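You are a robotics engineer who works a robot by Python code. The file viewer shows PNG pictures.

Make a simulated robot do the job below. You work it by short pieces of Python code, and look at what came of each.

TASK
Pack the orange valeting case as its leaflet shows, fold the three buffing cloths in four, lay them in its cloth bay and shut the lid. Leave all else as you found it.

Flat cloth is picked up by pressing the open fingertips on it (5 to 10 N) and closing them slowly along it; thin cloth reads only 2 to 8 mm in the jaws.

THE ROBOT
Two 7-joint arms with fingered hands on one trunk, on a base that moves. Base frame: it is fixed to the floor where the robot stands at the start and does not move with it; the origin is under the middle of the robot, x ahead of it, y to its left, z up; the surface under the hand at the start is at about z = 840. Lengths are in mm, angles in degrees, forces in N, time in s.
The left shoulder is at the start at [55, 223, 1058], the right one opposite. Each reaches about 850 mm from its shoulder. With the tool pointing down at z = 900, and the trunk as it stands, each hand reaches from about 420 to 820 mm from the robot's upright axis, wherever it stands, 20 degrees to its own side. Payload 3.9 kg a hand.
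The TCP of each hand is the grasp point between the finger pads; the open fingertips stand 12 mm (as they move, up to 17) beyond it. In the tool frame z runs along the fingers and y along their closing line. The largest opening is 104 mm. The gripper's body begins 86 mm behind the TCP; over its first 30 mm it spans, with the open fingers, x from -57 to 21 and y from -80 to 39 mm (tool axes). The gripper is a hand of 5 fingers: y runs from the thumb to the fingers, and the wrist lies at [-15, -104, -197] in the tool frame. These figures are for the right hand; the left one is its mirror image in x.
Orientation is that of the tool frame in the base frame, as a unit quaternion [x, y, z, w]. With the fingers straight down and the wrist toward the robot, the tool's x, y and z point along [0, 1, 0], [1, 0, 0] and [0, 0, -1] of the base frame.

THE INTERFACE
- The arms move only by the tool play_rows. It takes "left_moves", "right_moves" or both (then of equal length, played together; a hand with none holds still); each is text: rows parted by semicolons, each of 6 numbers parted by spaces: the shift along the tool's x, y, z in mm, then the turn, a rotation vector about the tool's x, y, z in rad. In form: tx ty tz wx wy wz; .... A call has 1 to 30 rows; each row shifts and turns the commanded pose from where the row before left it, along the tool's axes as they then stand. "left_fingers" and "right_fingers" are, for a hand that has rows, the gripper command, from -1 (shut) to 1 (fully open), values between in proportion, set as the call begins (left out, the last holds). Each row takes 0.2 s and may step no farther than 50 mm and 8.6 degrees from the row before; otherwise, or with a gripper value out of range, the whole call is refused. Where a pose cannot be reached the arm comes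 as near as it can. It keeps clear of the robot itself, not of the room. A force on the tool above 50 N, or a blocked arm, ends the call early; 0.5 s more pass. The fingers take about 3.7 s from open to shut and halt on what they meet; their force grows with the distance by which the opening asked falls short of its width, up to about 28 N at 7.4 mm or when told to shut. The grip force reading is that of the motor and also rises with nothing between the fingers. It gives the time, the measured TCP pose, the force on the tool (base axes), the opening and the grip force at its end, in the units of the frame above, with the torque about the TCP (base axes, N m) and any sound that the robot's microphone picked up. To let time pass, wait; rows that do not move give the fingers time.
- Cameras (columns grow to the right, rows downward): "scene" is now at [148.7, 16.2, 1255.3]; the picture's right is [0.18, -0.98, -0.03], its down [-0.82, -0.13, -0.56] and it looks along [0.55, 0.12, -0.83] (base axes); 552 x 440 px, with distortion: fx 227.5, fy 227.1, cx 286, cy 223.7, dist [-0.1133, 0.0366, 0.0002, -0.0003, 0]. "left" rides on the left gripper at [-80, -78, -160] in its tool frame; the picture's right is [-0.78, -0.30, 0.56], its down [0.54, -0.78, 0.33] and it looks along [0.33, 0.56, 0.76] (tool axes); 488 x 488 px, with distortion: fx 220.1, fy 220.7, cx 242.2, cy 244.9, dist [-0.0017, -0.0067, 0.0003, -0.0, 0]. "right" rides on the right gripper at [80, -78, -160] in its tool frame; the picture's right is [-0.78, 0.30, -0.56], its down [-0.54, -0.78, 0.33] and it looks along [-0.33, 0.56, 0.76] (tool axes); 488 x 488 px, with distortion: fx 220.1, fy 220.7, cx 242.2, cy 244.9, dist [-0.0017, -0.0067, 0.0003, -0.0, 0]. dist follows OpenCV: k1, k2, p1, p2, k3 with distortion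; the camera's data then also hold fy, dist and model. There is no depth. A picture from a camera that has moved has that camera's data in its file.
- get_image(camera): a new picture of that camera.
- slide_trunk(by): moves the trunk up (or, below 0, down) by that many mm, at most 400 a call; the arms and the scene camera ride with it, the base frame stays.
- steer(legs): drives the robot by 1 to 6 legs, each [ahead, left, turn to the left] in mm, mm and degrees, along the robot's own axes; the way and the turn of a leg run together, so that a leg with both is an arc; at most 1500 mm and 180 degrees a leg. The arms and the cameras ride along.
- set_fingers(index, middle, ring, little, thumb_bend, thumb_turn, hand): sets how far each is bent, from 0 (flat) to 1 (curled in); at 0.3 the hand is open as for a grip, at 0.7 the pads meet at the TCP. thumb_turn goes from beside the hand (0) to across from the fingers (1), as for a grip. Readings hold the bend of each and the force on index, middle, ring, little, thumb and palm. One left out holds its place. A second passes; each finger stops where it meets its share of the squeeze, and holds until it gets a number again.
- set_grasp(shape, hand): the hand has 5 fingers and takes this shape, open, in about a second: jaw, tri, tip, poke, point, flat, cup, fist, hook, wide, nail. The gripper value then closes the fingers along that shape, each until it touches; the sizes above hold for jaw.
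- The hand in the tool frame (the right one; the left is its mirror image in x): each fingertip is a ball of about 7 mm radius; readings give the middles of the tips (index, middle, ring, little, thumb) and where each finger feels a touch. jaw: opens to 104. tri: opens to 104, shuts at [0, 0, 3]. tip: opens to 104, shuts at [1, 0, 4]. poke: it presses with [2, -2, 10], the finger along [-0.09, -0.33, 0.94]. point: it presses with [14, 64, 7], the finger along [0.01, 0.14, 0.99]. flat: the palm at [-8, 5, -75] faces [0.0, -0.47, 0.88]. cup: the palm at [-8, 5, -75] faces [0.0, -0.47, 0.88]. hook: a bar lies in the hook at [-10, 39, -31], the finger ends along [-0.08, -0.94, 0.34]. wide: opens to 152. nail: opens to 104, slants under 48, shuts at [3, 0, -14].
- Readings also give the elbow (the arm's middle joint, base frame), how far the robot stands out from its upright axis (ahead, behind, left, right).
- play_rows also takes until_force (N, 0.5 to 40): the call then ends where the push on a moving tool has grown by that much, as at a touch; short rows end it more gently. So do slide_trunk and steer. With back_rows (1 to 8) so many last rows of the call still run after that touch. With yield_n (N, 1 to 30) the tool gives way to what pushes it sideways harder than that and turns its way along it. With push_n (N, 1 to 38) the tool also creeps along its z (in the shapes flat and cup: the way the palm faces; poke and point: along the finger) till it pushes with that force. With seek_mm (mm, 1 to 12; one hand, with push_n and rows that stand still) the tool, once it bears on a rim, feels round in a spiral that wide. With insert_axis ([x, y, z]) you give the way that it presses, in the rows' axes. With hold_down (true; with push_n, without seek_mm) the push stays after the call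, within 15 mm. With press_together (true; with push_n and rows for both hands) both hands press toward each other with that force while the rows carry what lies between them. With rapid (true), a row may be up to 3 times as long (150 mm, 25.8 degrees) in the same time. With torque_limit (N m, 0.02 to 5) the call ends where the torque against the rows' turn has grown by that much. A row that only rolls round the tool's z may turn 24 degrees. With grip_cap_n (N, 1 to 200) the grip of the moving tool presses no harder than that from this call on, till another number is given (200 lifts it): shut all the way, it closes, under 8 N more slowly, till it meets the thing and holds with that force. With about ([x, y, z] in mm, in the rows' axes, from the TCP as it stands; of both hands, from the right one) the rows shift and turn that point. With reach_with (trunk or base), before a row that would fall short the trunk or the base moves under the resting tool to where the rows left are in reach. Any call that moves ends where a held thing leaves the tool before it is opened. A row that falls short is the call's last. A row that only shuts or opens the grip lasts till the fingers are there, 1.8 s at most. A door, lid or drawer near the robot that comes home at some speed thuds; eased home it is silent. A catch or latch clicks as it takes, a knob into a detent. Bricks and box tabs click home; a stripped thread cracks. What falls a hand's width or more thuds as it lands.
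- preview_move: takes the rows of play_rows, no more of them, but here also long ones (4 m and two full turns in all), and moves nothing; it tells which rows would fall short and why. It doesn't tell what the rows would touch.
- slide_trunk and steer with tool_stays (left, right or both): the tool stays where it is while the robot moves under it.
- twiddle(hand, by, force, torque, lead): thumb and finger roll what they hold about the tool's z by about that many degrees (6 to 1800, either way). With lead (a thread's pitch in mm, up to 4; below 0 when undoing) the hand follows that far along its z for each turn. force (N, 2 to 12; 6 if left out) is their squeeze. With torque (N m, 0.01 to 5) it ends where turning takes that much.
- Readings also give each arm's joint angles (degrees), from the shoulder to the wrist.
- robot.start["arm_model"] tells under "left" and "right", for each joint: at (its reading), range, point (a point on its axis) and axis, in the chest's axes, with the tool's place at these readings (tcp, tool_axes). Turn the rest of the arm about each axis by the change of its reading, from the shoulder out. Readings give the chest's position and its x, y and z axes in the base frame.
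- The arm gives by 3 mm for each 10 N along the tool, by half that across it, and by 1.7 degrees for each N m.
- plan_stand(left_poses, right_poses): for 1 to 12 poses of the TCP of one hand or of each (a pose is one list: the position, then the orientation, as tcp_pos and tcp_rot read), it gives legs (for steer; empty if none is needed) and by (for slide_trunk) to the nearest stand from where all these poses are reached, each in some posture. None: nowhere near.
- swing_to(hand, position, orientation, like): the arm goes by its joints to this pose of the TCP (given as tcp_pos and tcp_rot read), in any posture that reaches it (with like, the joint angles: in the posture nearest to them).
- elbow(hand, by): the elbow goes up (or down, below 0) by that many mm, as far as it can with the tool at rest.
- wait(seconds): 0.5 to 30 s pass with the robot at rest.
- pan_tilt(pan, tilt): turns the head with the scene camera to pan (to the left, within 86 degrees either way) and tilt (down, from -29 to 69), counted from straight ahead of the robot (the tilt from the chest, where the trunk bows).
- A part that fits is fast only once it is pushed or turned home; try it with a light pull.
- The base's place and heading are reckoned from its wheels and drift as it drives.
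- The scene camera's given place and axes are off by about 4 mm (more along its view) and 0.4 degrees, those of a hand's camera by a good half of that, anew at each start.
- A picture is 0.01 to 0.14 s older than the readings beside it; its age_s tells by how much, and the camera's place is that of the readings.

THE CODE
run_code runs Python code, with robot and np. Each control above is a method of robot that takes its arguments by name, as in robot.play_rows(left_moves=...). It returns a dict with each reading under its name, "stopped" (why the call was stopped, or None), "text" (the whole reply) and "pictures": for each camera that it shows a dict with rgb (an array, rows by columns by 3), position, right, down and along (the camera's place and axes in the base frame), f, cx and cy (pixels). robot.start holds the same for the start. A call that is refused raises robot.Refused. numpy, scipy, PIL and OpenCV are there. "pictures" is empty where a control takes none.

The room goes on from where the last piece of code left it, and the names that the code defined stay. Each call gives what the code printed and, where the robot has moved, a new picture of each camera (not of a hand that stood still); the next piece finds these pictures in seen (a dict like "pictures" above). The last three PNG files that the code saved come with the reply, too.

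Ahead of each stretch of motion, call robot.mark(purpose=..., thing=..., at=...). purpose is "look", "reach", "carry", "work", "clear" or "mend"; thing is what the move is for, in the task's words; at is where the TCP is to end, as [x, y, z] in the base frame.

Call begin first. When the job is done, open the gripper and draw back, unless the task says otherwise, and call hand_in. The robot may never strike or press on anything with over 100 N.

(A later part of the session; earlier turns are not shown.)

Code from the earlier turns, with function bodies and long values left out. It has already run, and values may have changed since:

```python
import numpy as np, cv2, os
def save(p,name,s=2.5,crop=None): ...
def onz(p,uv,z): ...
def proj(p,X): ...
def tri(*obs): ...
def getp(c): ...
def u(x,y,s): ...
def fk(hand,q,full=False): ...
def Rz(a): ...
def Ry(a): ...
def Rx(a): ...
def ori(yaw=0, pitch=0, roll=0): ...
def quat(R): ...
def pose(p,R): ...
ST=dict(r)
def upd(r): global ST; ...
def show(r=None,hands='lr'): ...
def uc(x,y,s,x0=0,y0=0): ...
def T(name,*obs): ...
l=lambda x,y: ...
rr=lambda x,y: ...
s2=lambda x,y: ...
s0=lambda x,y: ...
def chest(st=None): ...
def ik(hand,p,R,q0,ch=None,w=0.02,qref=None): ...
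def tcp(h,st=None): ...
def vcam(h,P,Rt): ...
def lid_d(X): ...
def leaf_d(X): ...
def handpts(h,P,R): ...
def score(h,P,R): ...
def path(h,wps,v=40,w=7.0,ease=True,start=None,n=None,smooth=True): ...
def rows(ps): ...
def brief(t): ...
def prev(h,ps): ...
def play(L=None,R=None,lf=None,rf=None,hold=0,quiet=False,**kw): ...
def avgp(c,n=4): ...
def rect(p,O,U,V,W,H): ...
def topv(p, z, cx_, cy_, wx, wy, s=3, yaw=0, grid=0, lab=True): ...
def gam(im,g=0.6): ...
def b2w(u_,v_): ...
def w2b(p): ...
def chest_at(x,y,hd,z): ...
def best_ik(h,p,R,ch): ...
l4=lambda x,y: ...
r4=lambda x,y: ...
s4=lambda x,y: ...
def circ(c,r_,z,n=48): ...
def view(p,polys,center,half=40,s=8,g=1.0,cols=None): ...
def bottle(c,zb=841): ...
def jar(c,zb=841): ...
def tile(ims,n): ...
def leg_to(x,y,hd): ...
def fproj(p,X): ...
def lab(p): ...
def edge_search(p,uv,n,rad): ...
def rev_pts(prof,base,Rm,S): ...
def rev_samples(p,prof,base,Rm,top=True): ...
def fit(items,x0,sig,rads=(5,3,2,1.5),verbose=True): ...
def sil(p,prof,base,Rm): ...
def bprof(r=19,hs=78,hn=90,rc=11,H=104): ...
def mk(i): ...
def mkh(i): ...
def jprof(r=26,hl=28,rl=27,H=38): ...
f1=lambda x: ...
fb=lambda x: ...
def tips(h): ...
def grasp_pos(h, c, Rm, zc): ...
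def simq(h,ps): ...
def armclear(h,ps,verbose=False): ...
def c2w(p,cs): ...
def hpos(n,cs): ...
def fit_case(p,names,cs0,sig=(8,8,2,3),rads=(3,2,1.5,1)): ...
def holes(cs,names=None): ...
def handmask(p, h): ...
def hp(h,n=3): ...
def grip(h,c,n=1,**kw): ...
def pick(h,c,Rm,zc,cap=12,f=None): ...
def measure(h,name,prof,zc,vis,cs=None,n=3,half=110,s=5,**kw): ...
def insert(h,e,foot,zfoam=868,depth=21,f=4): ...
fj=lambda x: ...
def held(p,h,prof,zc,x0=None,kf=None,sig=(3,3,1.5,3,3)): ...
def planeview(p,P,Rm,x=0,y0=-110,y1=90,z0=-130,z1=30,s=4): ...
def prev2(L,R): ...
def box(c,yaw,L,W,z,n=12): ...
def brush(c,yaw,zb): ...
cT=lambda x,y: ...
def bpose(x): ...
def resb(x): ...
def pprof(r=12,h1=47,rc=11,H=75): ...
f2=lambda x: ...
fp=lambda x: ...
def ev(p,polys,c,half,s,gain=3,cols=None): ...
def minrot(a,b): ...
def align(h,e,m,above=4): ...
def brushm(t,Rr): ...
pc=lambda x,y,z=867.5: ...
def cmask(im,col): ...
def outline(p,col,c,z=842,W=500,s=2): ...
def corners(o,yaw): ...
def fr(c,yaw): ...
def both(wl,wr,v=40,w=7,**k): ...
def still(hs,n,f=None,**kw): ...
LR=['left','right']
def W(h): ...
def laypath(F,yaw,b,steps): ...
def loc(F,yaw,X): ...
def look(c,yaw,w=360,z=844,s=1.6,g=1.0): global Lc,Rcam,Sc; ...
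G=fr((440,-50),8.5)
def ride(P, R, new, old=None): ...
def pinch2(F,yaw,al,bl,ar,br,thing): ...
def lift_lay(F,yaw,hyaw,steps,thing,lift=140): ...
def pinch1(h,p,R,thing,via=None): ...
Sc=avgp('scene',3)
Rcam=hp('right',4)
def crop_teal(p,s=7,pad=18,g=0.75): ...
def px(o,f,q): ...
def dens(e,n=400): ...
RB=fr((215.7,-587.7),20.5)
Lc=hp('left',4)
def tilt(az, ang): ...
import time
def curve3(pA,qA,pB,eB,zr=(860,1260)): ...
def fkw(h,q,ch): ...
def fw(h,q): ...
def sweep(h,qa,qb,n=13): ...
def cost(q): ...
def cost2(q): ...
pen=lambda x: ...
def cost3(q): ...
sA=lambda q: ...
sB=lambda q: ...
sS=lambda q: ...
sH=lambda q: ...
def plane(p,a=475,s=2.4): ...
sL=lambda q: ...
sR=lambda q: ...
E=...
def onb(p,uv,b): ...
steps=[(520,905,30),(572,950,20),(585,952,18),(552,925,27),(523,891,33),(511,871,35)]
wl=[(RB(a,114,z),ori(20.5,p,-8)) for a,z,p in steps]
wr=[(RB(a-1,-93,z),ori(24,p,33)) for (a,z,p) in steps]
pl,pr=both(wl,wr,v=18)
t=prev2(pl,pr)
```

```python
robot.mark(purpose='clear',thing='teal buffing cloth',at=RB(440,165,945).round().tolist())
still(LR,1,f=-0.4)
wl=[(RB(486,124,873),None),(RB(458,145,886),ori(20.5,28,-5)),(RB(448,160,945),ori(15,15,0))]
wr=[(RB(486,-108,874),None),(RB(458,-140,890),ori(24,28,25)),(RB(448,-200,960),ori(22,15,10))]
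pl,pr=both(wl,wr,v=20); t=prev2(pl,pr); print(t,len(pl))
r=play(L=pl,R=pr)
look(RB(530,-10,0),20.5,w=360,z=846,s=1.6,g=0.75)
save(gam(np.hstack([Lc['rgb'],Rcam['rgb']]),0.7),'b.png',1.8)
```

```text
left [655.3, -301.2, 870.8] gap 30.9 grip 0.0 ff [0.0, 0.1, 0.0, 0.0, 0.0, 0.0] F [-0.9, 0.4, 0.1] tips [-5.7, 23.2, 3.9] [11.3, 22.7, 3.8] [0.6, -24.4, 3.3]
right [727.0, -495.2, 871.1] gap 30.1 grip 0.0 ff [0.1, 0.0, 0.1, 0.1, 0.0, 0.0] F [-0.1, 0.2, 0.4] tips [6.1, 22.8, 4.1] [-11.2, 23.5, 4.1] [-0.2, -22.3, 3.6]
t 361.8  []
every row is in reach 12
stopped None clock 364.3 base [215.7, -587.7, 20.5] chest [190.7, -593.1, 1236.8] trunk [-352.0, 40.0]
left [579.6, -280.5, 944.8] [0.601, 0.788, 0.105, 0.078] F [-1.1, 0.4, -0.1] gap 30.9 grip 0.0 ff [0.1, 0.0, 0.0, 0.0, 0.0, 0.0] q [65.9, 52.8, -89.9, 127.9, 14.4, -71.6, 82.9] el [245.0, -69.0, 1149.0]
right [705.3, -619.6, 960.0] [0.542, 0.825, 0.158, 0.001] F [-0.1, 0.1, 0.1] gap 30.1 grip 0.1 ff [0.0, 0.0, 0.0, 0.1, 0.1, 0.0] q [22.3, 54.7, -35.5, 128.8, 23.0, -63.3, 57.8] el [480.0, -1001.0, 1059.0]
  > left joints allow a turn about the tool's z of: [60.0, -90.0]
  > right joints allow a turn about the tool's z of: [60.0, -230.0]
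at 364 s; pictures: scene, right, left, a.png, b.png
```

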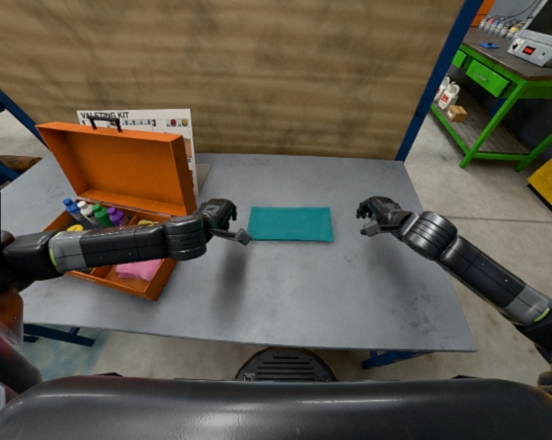

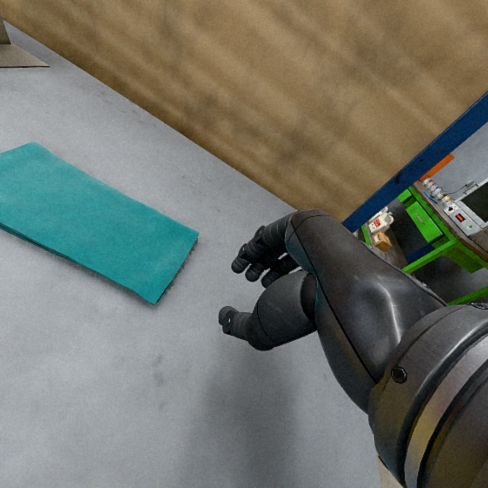

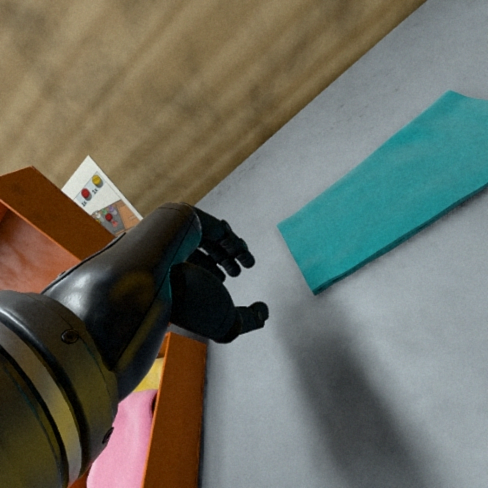

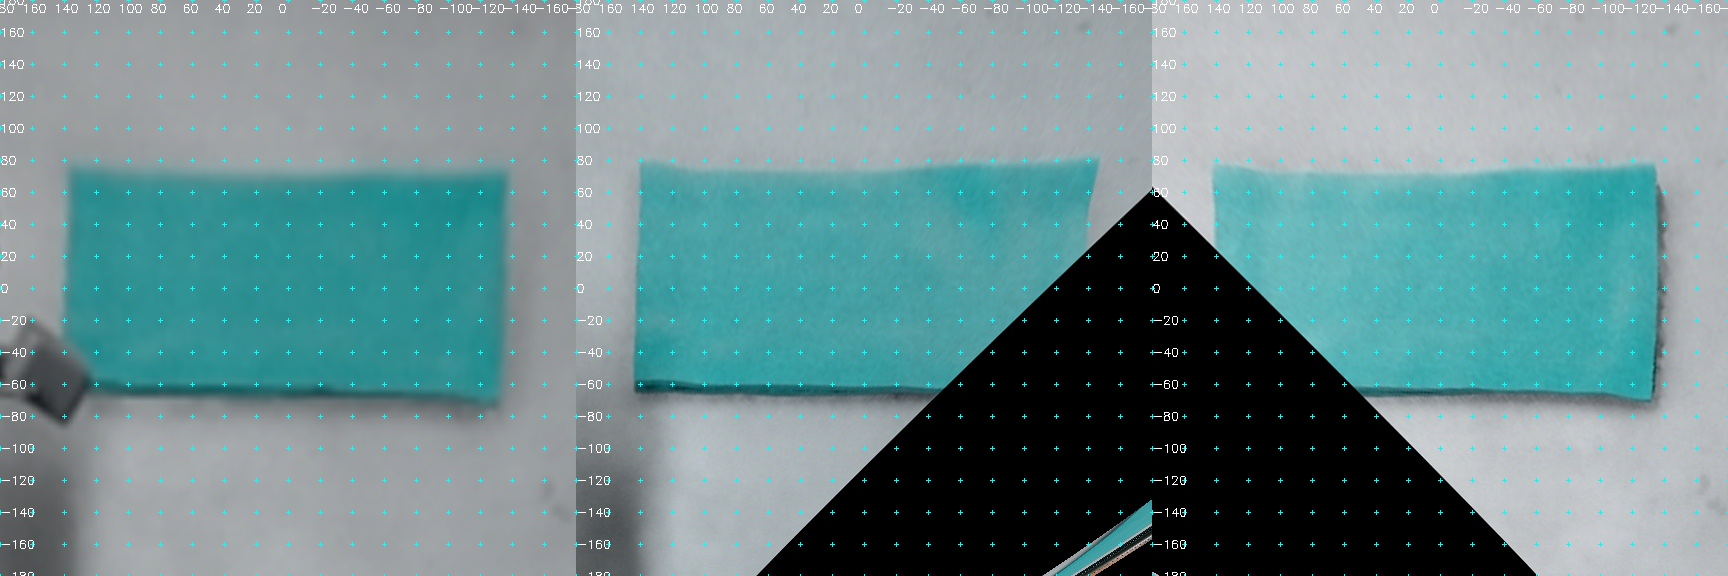

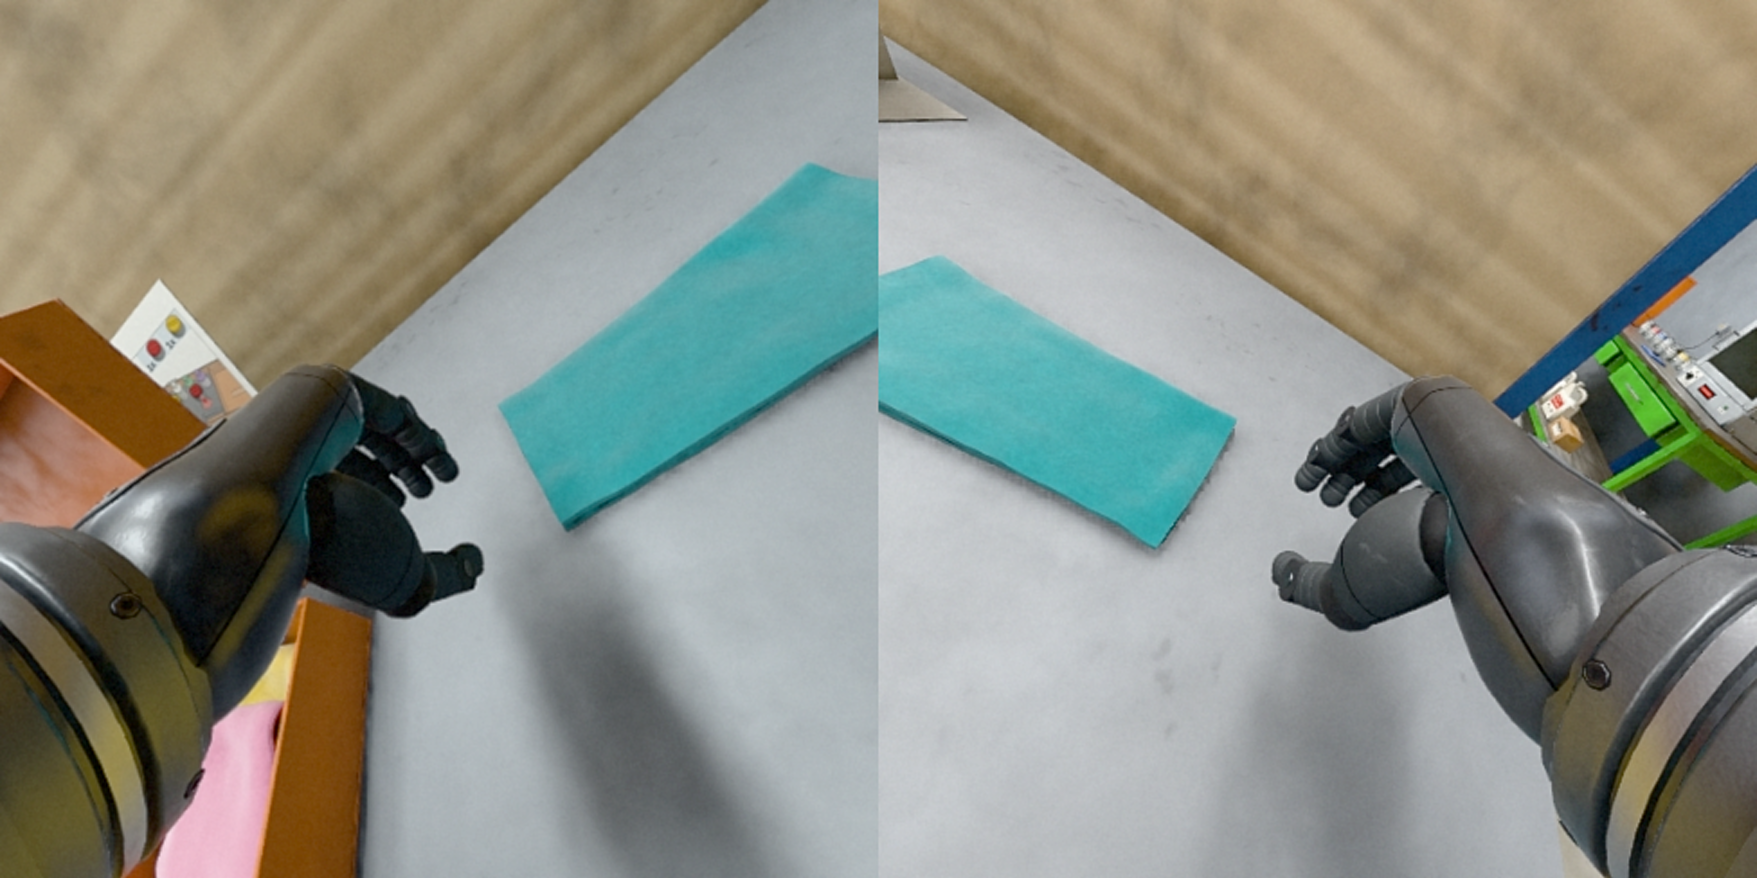

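```python
save(gam(np.hstack([topv(p,846,*RB(533.5,-6.5,0)[:2],170,300,2.8,yaw=20.5,grid=20) for p in (Lc,Rcam)]),0.75),'a.png',1)
SY=20.5-0.7; F3=fr(RB(533.5,-5.5,0)[:2],SY); R3=ori(SY-93.5,0)
pv=F3(-3.5,0,915)
pl,pr=both([(RB(490,70,950),ori(-30,6)),(pv,R3)],[(RB(430,-300,1010),ori(22,15,0))],v=35,w=8)
t=prev2(pl,pr); print(t,len(pl))
print(best_ik('left',F3(-3.5,0,863),R3,chest())[0].round(0))
if t.startswith('every'):
    robot.mark(purpose='reach',thing='teal buffing cloth',at=F3(-3.5,0,857).round().tolist())
    r=play(L=pl,R=pr,lf=0.05)
    Lc=hp('left',2); Rcam=hp('right',2); Sc=avgp('scene',2)
    save(gam(np.hstack([topv(p,846,*F3(0,0,0)[:2],170,300,2.8,yaw=SY,grid=20) for p in (Lc,Rcam)]),0.75),'b.png',1)
    print(np.array([loc(F3,SY,x) for x in tips('left')]).round(1))
```

```text
every row is in reach 15
[ 57.   8. -55.  53.  80. -73. -65.]
stopped None clock 368.4 base [215.7, -587.7, 20.5] chest [192.0, -594.3, 1237.8] trunk [-352.0, 40.0]
left [714.0, -407.8, 914.6] [0.99, 0.14, -0.001, 0.0] F [-1.0, 0.5, 0.1] gap 54.7 grip 0.0 ff [0.0, 0.1, 0.1, 0.1, 0.0, 0.0] q [77.3, 15.5, -90.0, 59.6, 113.2, -58.9, -61.2] el [419.0, -197.0, 1165.0]
right [723.7, -717.8, 1009.8] [0.553, 0.823, 0.111, 0.072] F [0.1, 0.4, 0.1] gap 30.1 grip 0.0 ff [0.0, 0.0, 0.0, 0.0, 0.0, 0.1] q [19.8, 74.3, -26.9, 133.1, 33.5, -60.9, 56.2] el [461.0, -1064.0, 1152.0]
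  > left joints allow a turn about the tool's z of: [30.0, -30.0]
  > right joints allow a turn about the tool's z of: [60.0, -230.0]
[[-11.5 -33.5 910.7]
 [  4.5 -35.7 910.8]
 [ 21.7 -36.9 914.5]
 [ 36.7 -41.  926. ]
 [ -1.8  35.2 911.5]]
at 368 s; pictures: scene, right, left, a.png, b.png
```

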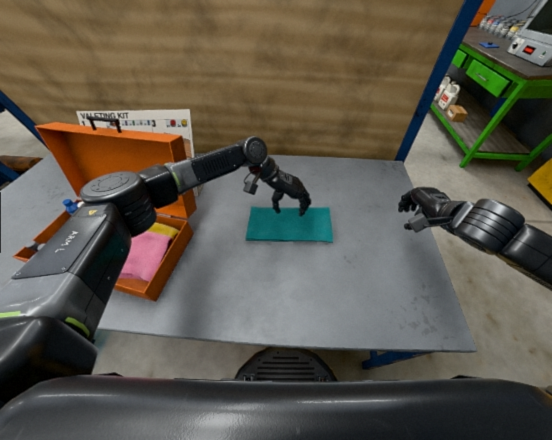

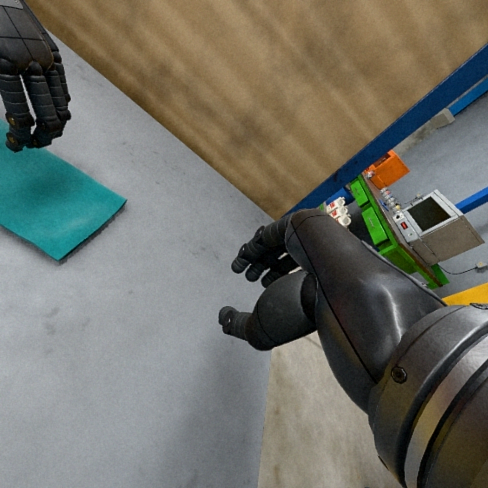

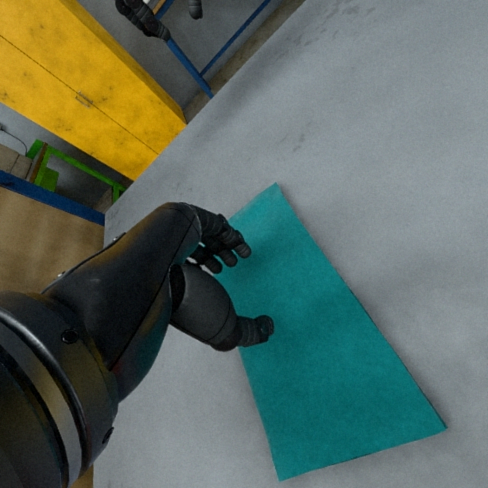

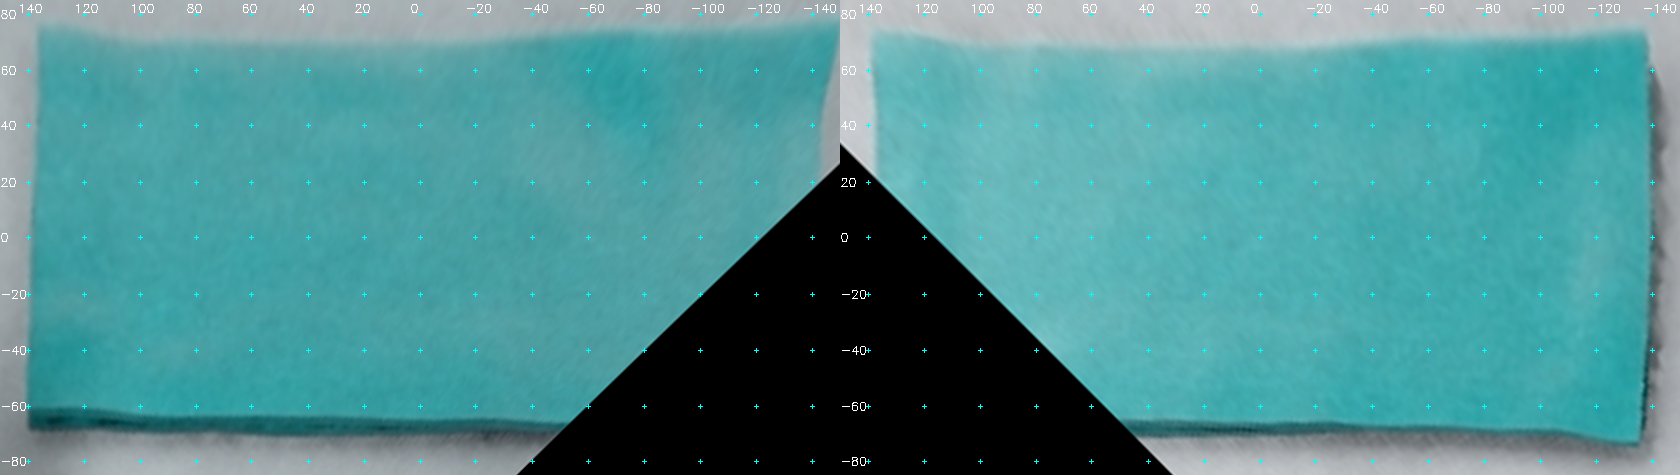

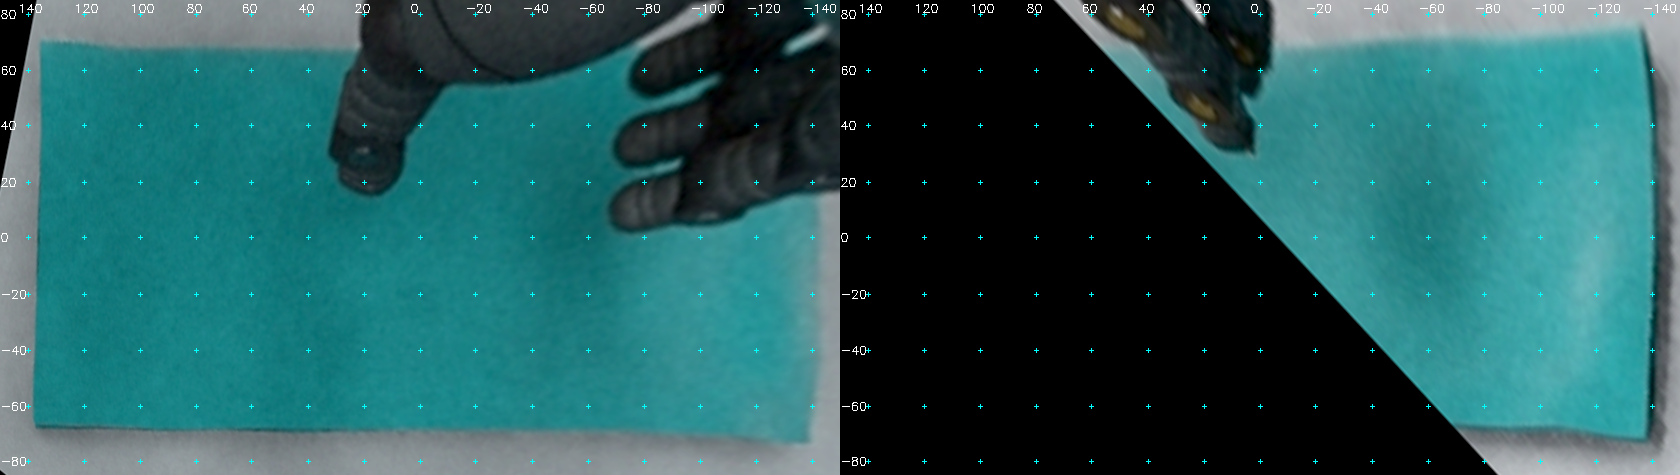

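```python
pinch1('left',F3(-3.5,-1.5,863),R3,'teal buffing cloth')
P0=W('left')
pl=path('left',[(P0+[0,0,25],None),(P0+[0,0,165],None)],v=20)
robot.mark(purpose='work',thing='teal buffing cloth',at=pl[-1][0].round().tolist())
r=play(L=pl,hold=1); print(r['left_fingertips'])
time.sleep(1)
Lc=hp('left',1); Rcam=hp('right',1); Sc=avgp('scene',1)
save(gam(Sc['rgb'],0.7),'a.png',6,crop=(220,120,370,260))
save(gam(np.hstack([Lc['rgb'],Rcam['rgb']]),0.7),'b.png',1.8)
```

```text
[ 0.3 -0.8 -0.2]
left [714.6, -409.0, 856.8] gap 54.7 grip 0.1 ff [0.1, 0.1, 0.0, 0.0, 0.0, 0.1] F [-1.8, 1.5, 7.5] tips [-5.6, 33.4, 3.9] [10.4, 34.4, 4.6] [-0.4, -35.8, 3.1]
t 370.9  []
left [715.1, -409.2, 858.2] gap 0.0 grip 19.9 ff [0.0, 0.0, 0.0, 0.0, 0.0, 0.0] F [0.4, 0.2, 5.5] tips [-6.5, 4.1, 4.4] [11.0, 5.0, 4.4] [0.5, -16.1, 3.3]
t 376.0  []
stopped None clock 378.5 base [215.7, -587.7, 20.5] chest [192.1, -594.2, 1237.8] trunk [-351.0, 40.0]
left [714.3, -408.3, 1020.1] [0.99, 0.14, -0.001, 0.001] F [-0.9, 0.4, -0.4] gap 0.0 grip 20.4 ff [0.1, 0.0, 0.0, 0.0, 0.0, 0.0] q [87.2, 17.6, -87.9, 64.9, 115.9, -65.5, -53.7] el [419.0, -184.0, 1221.0]
  > left joints allow a turn about the tool's z of: [40.0, -200.0]
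[[-6.3, 4.5, 4.9], [11.0, 5.0, 4.4], [28.5, -0.8, 0.2], [42.8, 1.9, -11.9], [0.5, -16.1, 3.3]]
at 380 s; pictures: scene, left, a.png, b.png
```

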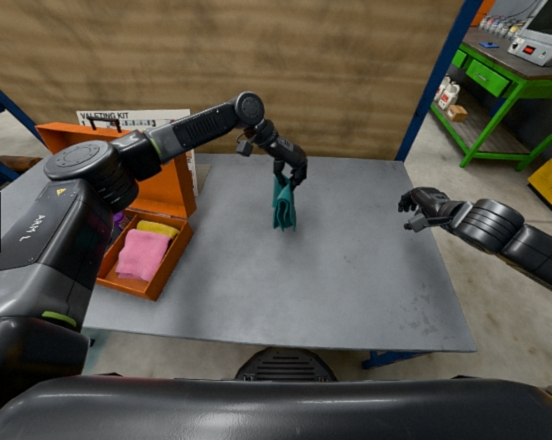

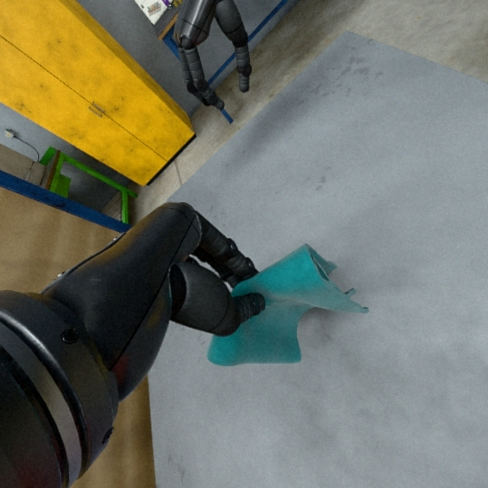

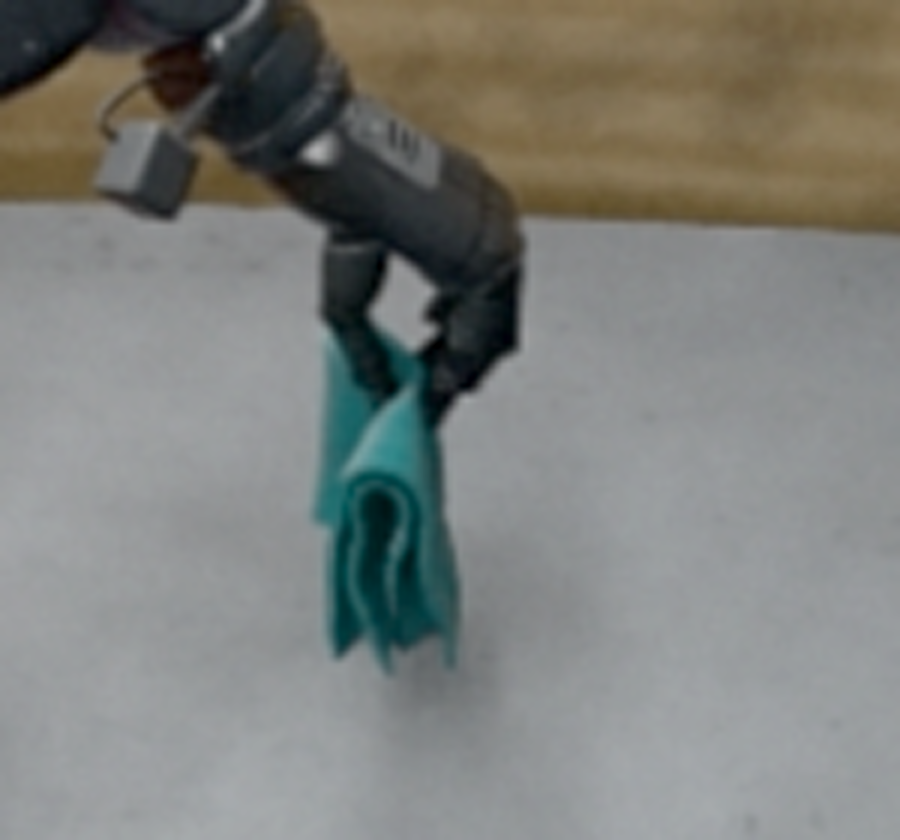

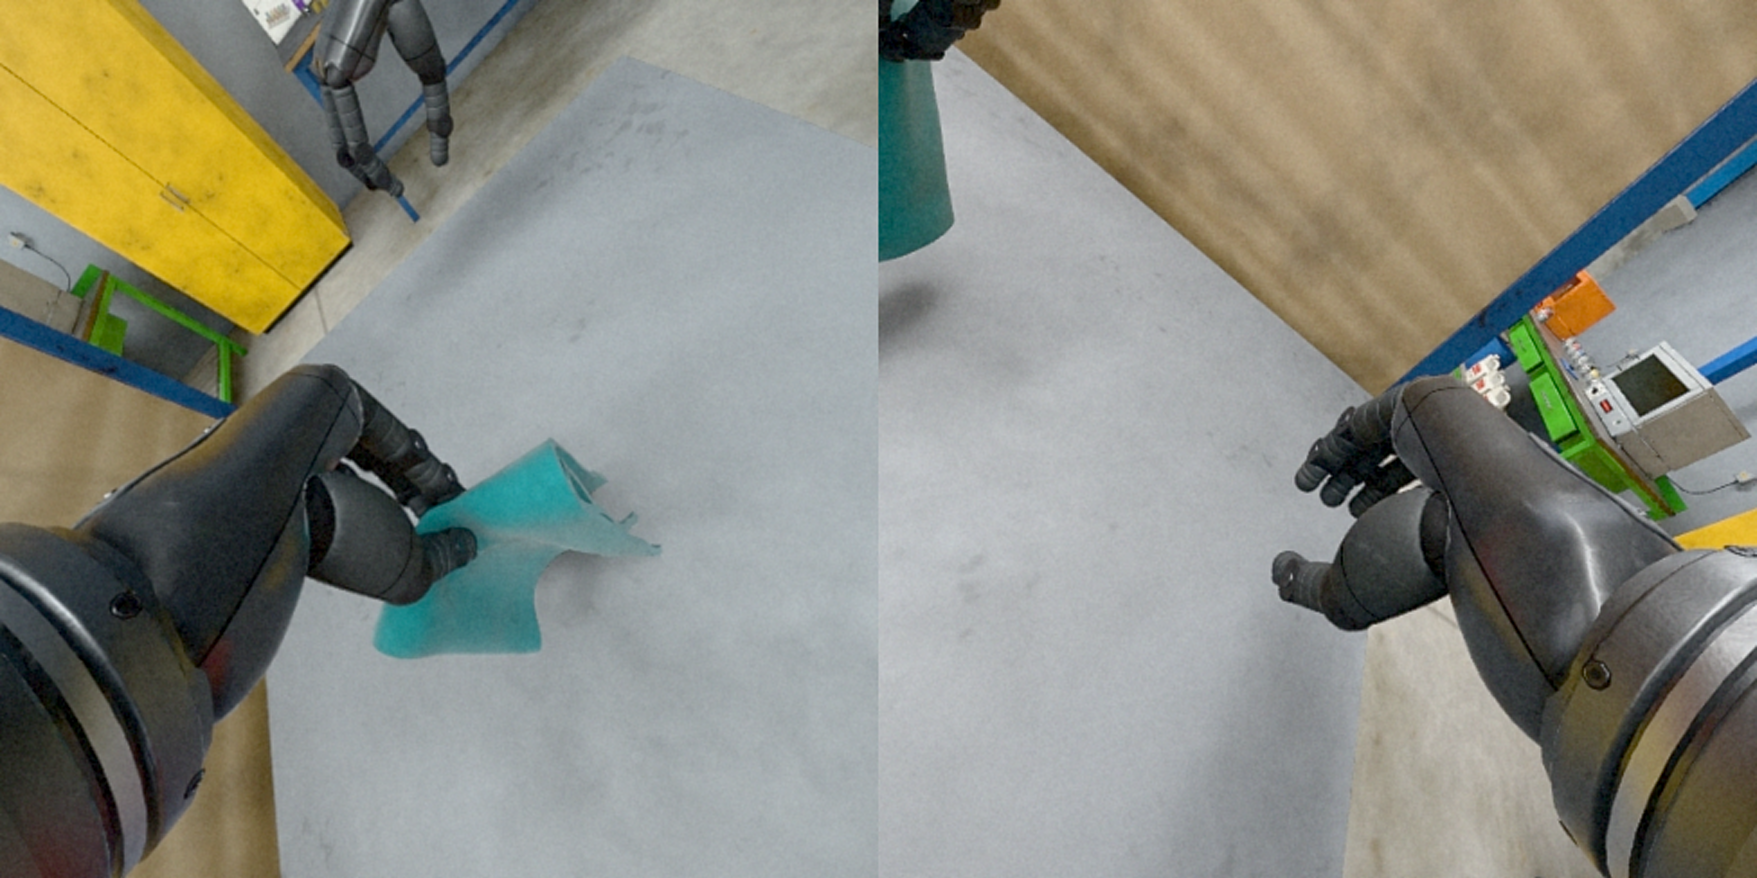

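```python
pl=path('left',[(RB(465,20,1055),ori(-28,0)),(RB(390,70,1072),ori(20.5,0))],v=30,w=7.5)
t=prev('left',pl).split('\n')[0]; print(t,len(pl))
NS=G(-565,-80,0); leg=leg_to(NS[0],NS[1],8.5); print(NS,leg,w2b(NS) if True else '')
if t.startswith('every'):
    robot.mark(purpose='carry',thing='teal buffing cloth',at=G(-175,-10,1072).round().tolist())
    r=play(L=pl)
    if not r['stopped']:
        r=upd(robot.steer(legs=[leg])); show(r,'lr')
        Lc=hp('left',1); Rcam=hp('right',1); Sc=avgp('scene',3)
        save(gam(Sc['rgb'],0.8),'a.png',2.6)
        print(loc(G,8.5,W('left')))
```

```text
every row is in reach 16
[-106.96920991 -212.63358636    0.        ] [-218.9, 444.7, -12.0] [-168.91105919 -167.70363144]
stopped None clock 384.4 base [215.7, -587.7, 20.5] chest [191.2, -594.2, 1237.1] trunk [-351.0, 40.0]
left [556.0, -386.5, 1071.8] [0.57, 0.822, 0.002, 0.001] F [-0.9, 0.3, -0.2] gap 0.0 grip 19.7 ff [0.0, 0.0, 0.0, 0.1, 0.0, 0.1] q [111.6, 31.4, -104.7, 129.6, 64.3, -81.6, 102.0] el [350.0, -130.0, 1337.0]
  > left joints allow a turn about the tool's z of: [250.0, -120.0]
stopped None clock 387.6 base [-107.9, -211.2, 8.9] chest [-132.5, -218.7, 1237.1] trunk [-351.0, 40.0]
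left [266.6, -88.6, 1071.5] [0.65, 0.76, 0.002, 0.0] F [-0.8, 0.7, -0.6] gap 0.0 grip 20.3 ff [0.0, 0.1, 0.1, 0.0, 0.1, 0.0] q [111.5, 31.4, -104.7, 129.6, 64.4, -81.6, 101.9] el [116.0, 205.0, 1337.0]
right [363.7, -446.7, 1009.0] [0.633, 0.763, 0.102, 0.083] F [0.0, 0.0, -0.2] gap 30.1 grip 0.0 ff [0.0, 0.1, 0.0, 0.0, 0.0, 0.1] q [20.2, 74.0, -27.1, 133.0, 33.5, -61.5, 55.8] el [37.0, -731.0, 1150.0]
[-177.20079398  -12.54586044 1071.5       ]
at 389 s; pictures: scene, right, left, a.png
```

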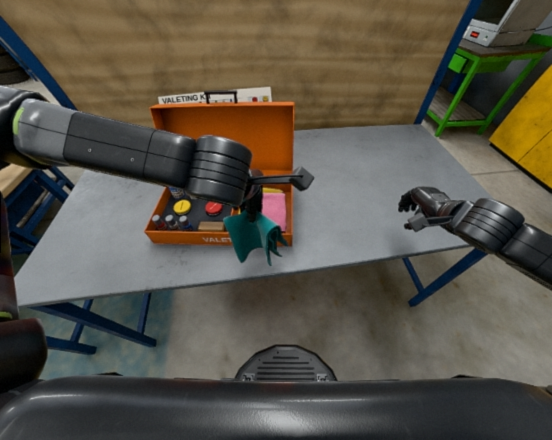

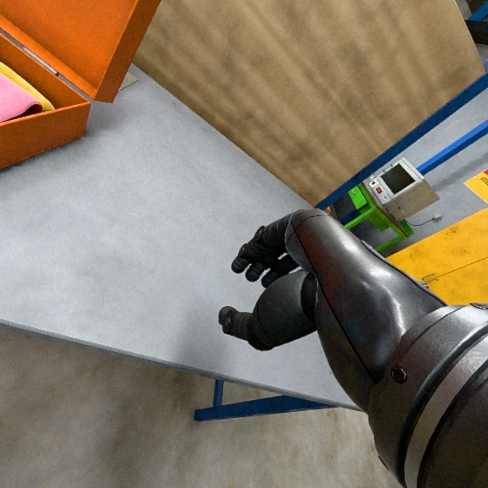

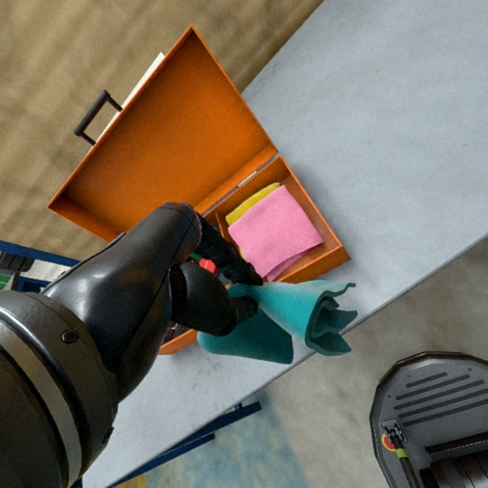

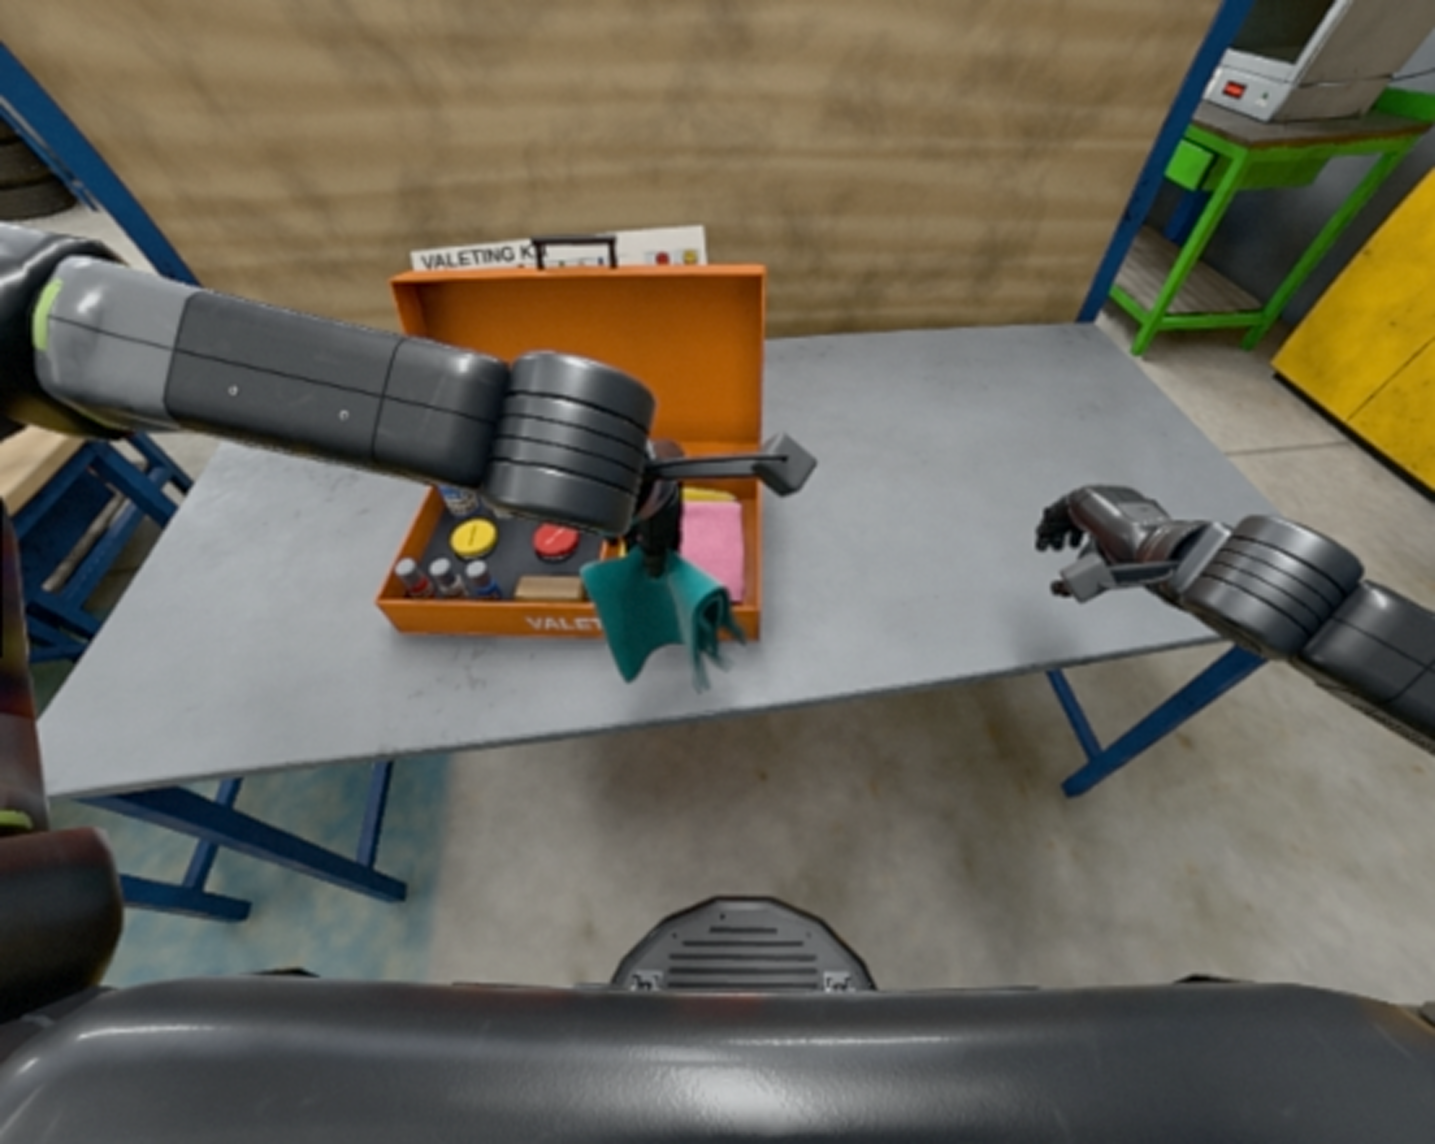

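```python
time.sleep(1)
Lc=hp('left',3); Rcam=hp('right',3); Sc=avgp('scene',4)
c=G(0,20,0)
save(gam(np.hstack([topv(p,909,c[0],c[1],300,300,2.8,yaw=8.5,grid=20) for p in (Sc,Lc)]),0.8),'a.png',1)
save(gam(Lc['rgb'],0.75),'b.png',5,crop=(170,140,390,380))
save(gam(Rcam['rgb'],0.75),'c.png',6,crop=(0,0,180,180))
LB0=Lc; RB0=Rcam; SB0=Sc
```

```text
at 391 s; pictures: a.png, b.png, c.png
```

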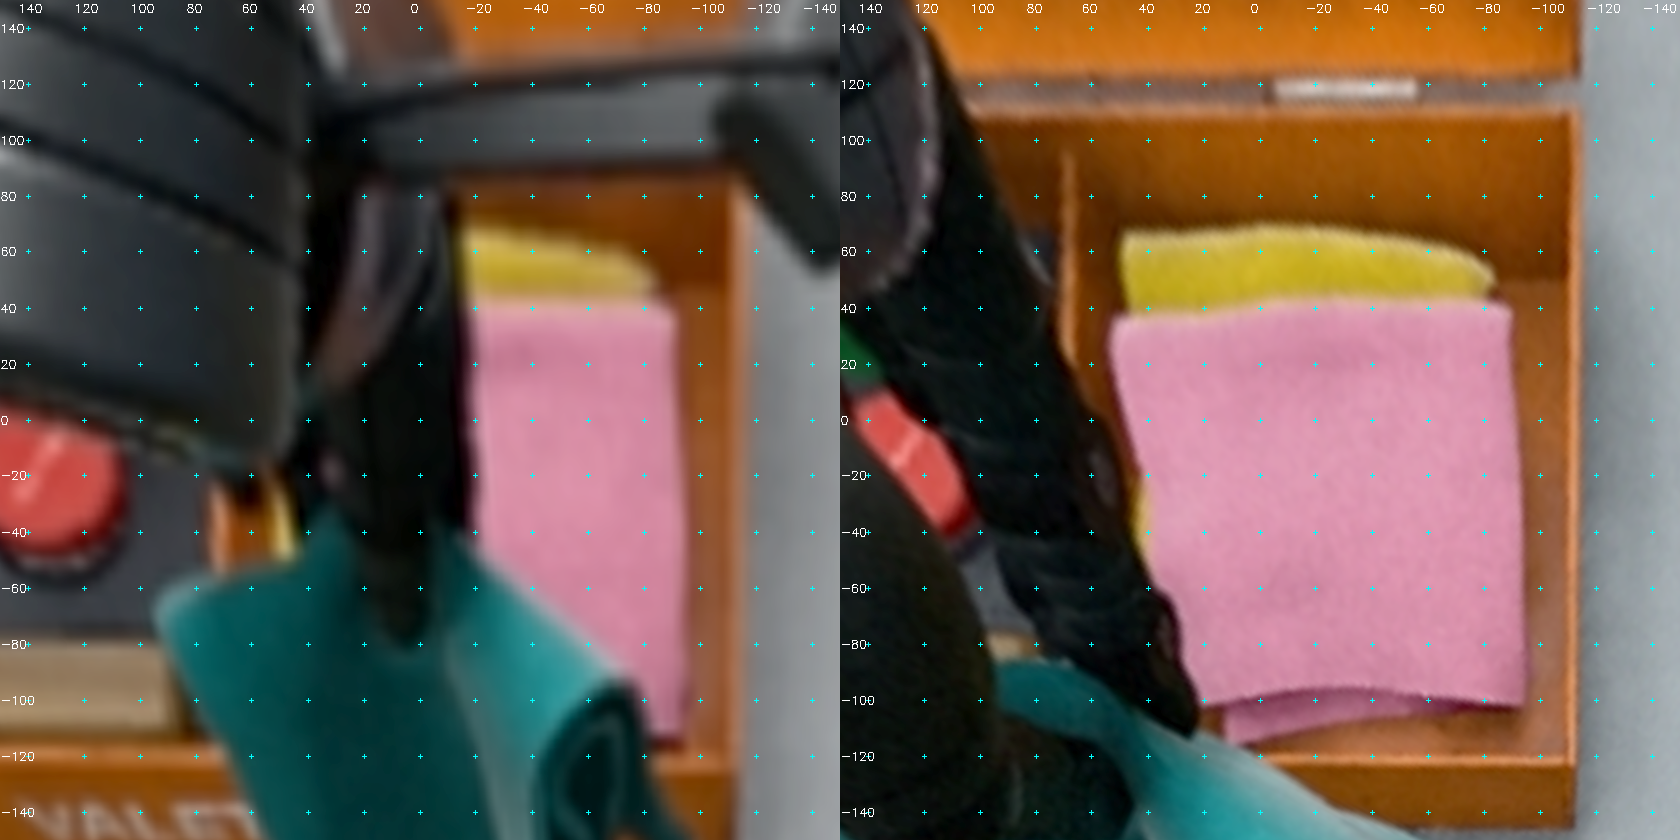

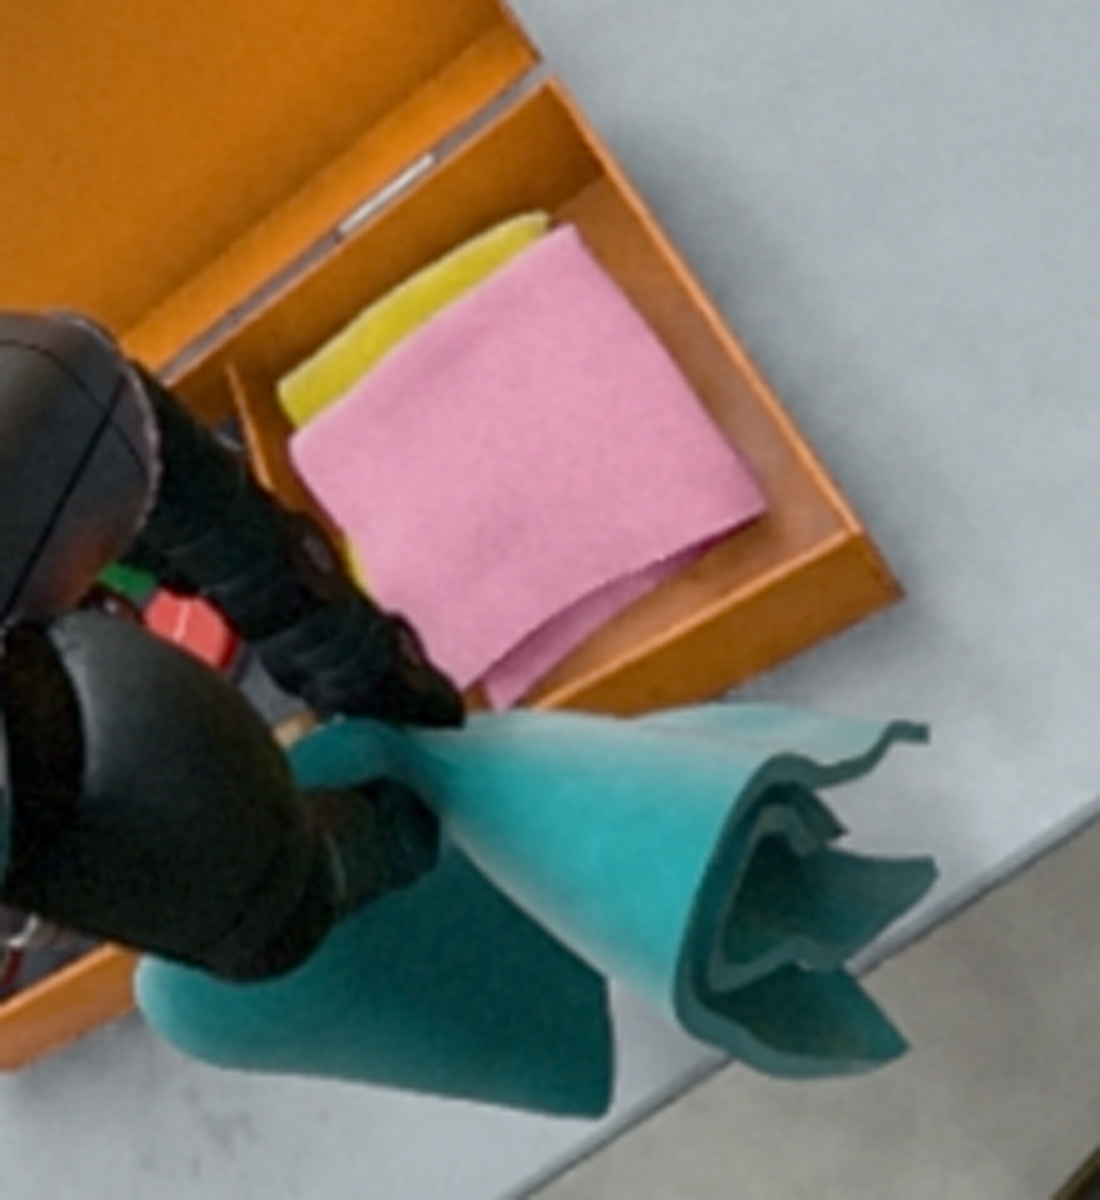

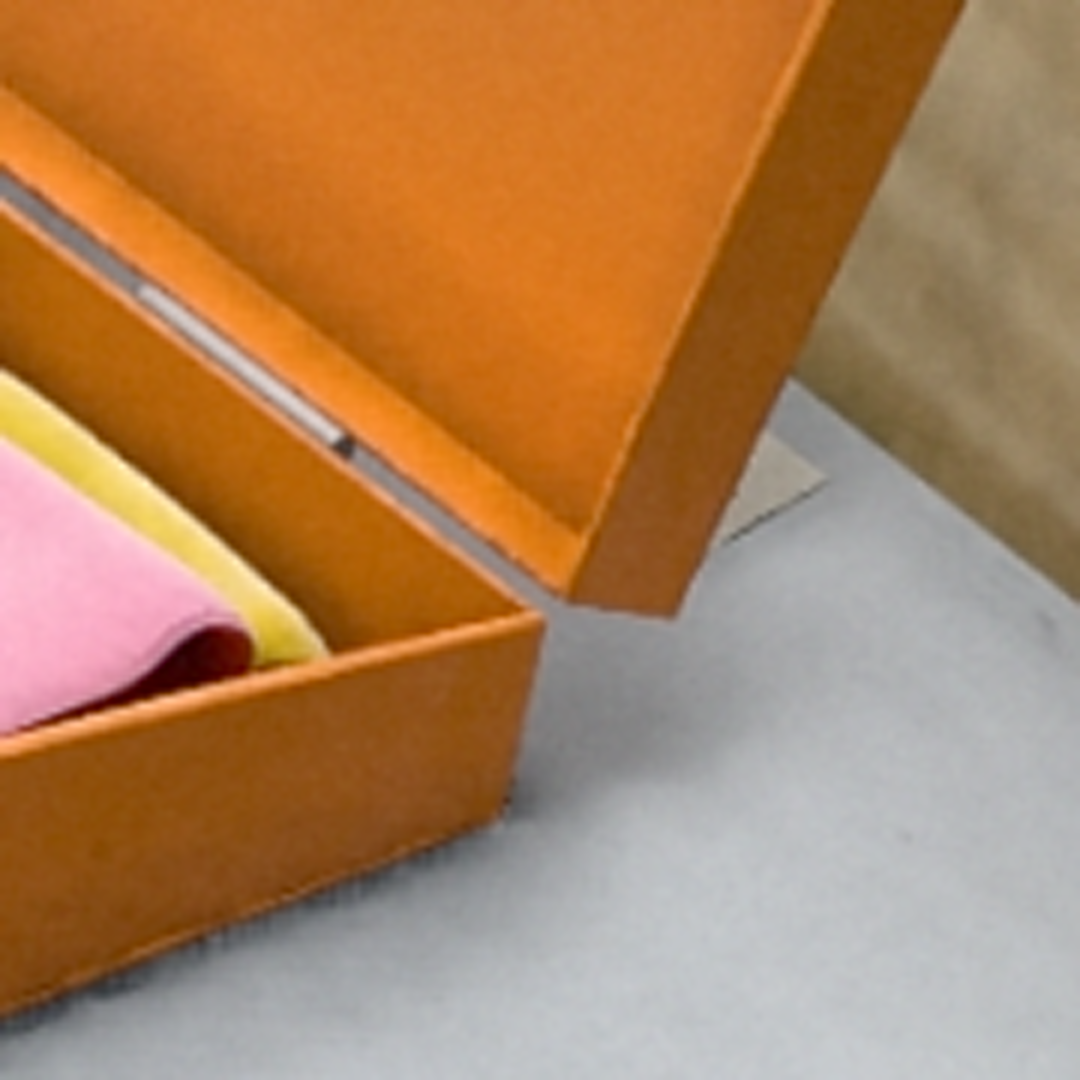

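```python
sL=lambda q:px((170,140),5,q); sR=lambda q:px((0,0),6,q)
for nm,ob in (('pink crest R',[(Lc,sL((572,228))),(Rcam,sR((232,618)))]),('rim BR',[(Lc,sL((552,78))),(Rcam,sR((540,615)))]),('lid BR',[(Lc,sL((540,60))),(Rcam,sR((568,598)))])):
    X,e=tri(*ob); print(nm,loc(G,8.5,X).round(0),e)
for z in (860,875,890):
    print(z,[loc(G,8.5,np.array(onz(Lc,sL(q),z)).ravel())[:2].round(0).tolist() for q in [(292,440),(572,228),(765,512),(465,690),(495,710),(280,385),(545,213)]])
sS=lambda q:px((0,0),2.6,q)
for nm,ob in (('teal crest L',[(Lc,sL((138,985))),(Sc,sS((583,572)))]),('teal bottom L',[(Lc,sL((605,1112))),(Sc,sS((628,680)))]),('teal crest R',[(Lc,sL((740,800))),(Sc,sS((722,592)))]),('teal bottom R near',[(Lc,sL((905,1048))),(Sc,sS((700,688)))]),('teal bottom R far',[(Lc,sL((928,735))),(Sc,sS((745,642)))])):
    X,e=tri(*ob); print(nm,(loc(G,8.5,X)-loc(G,8.5,W('left'))).round(0),e)
```

```text
pink crest R [ 49. -68. 896.] [0.02, 0.03]
rim BR [114. -93. 905.] [0.14, 0.18]
lid BR [124. -94. 909.] [0.23, 0.3]
860 [[80.0, 95.0], [82.0, -66.0], [-79.0, -70.0], [-79.0, 59.0], [-93.0, 51.0], [114.0, 91.0], [99.0, -60.0]]
875 [[66.0, 87.0], [69.0, -67.0], [-87.0, -71.0], [-86.0, 53.0], [-99.0, 45.0], [99.0, 84.0], [85.0, -61.0]]
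890 [[52.0, 80.0], [55.0, -68.0], [-94.0, -72.0], [-94.0, 47.0], [-106.0, 39.0], [84.0, 77.0], [70.0, -62.0]]
teal crest L [-23.  66.  -0.] [2.09, 0.92]
teal bottom L [ -58.   42. -120.] [0.82, 0.38]
teal crest R [-38. -46.  -7.] [3.01, 1.01]
teal bottom R near [ -69.  -27. -114.] [2.17, 0.89]
teal bottom R far [ -14.  -66. -123.] [0.29, 0.11]
at 391 s; pictures: none, as the robot has not moved
```

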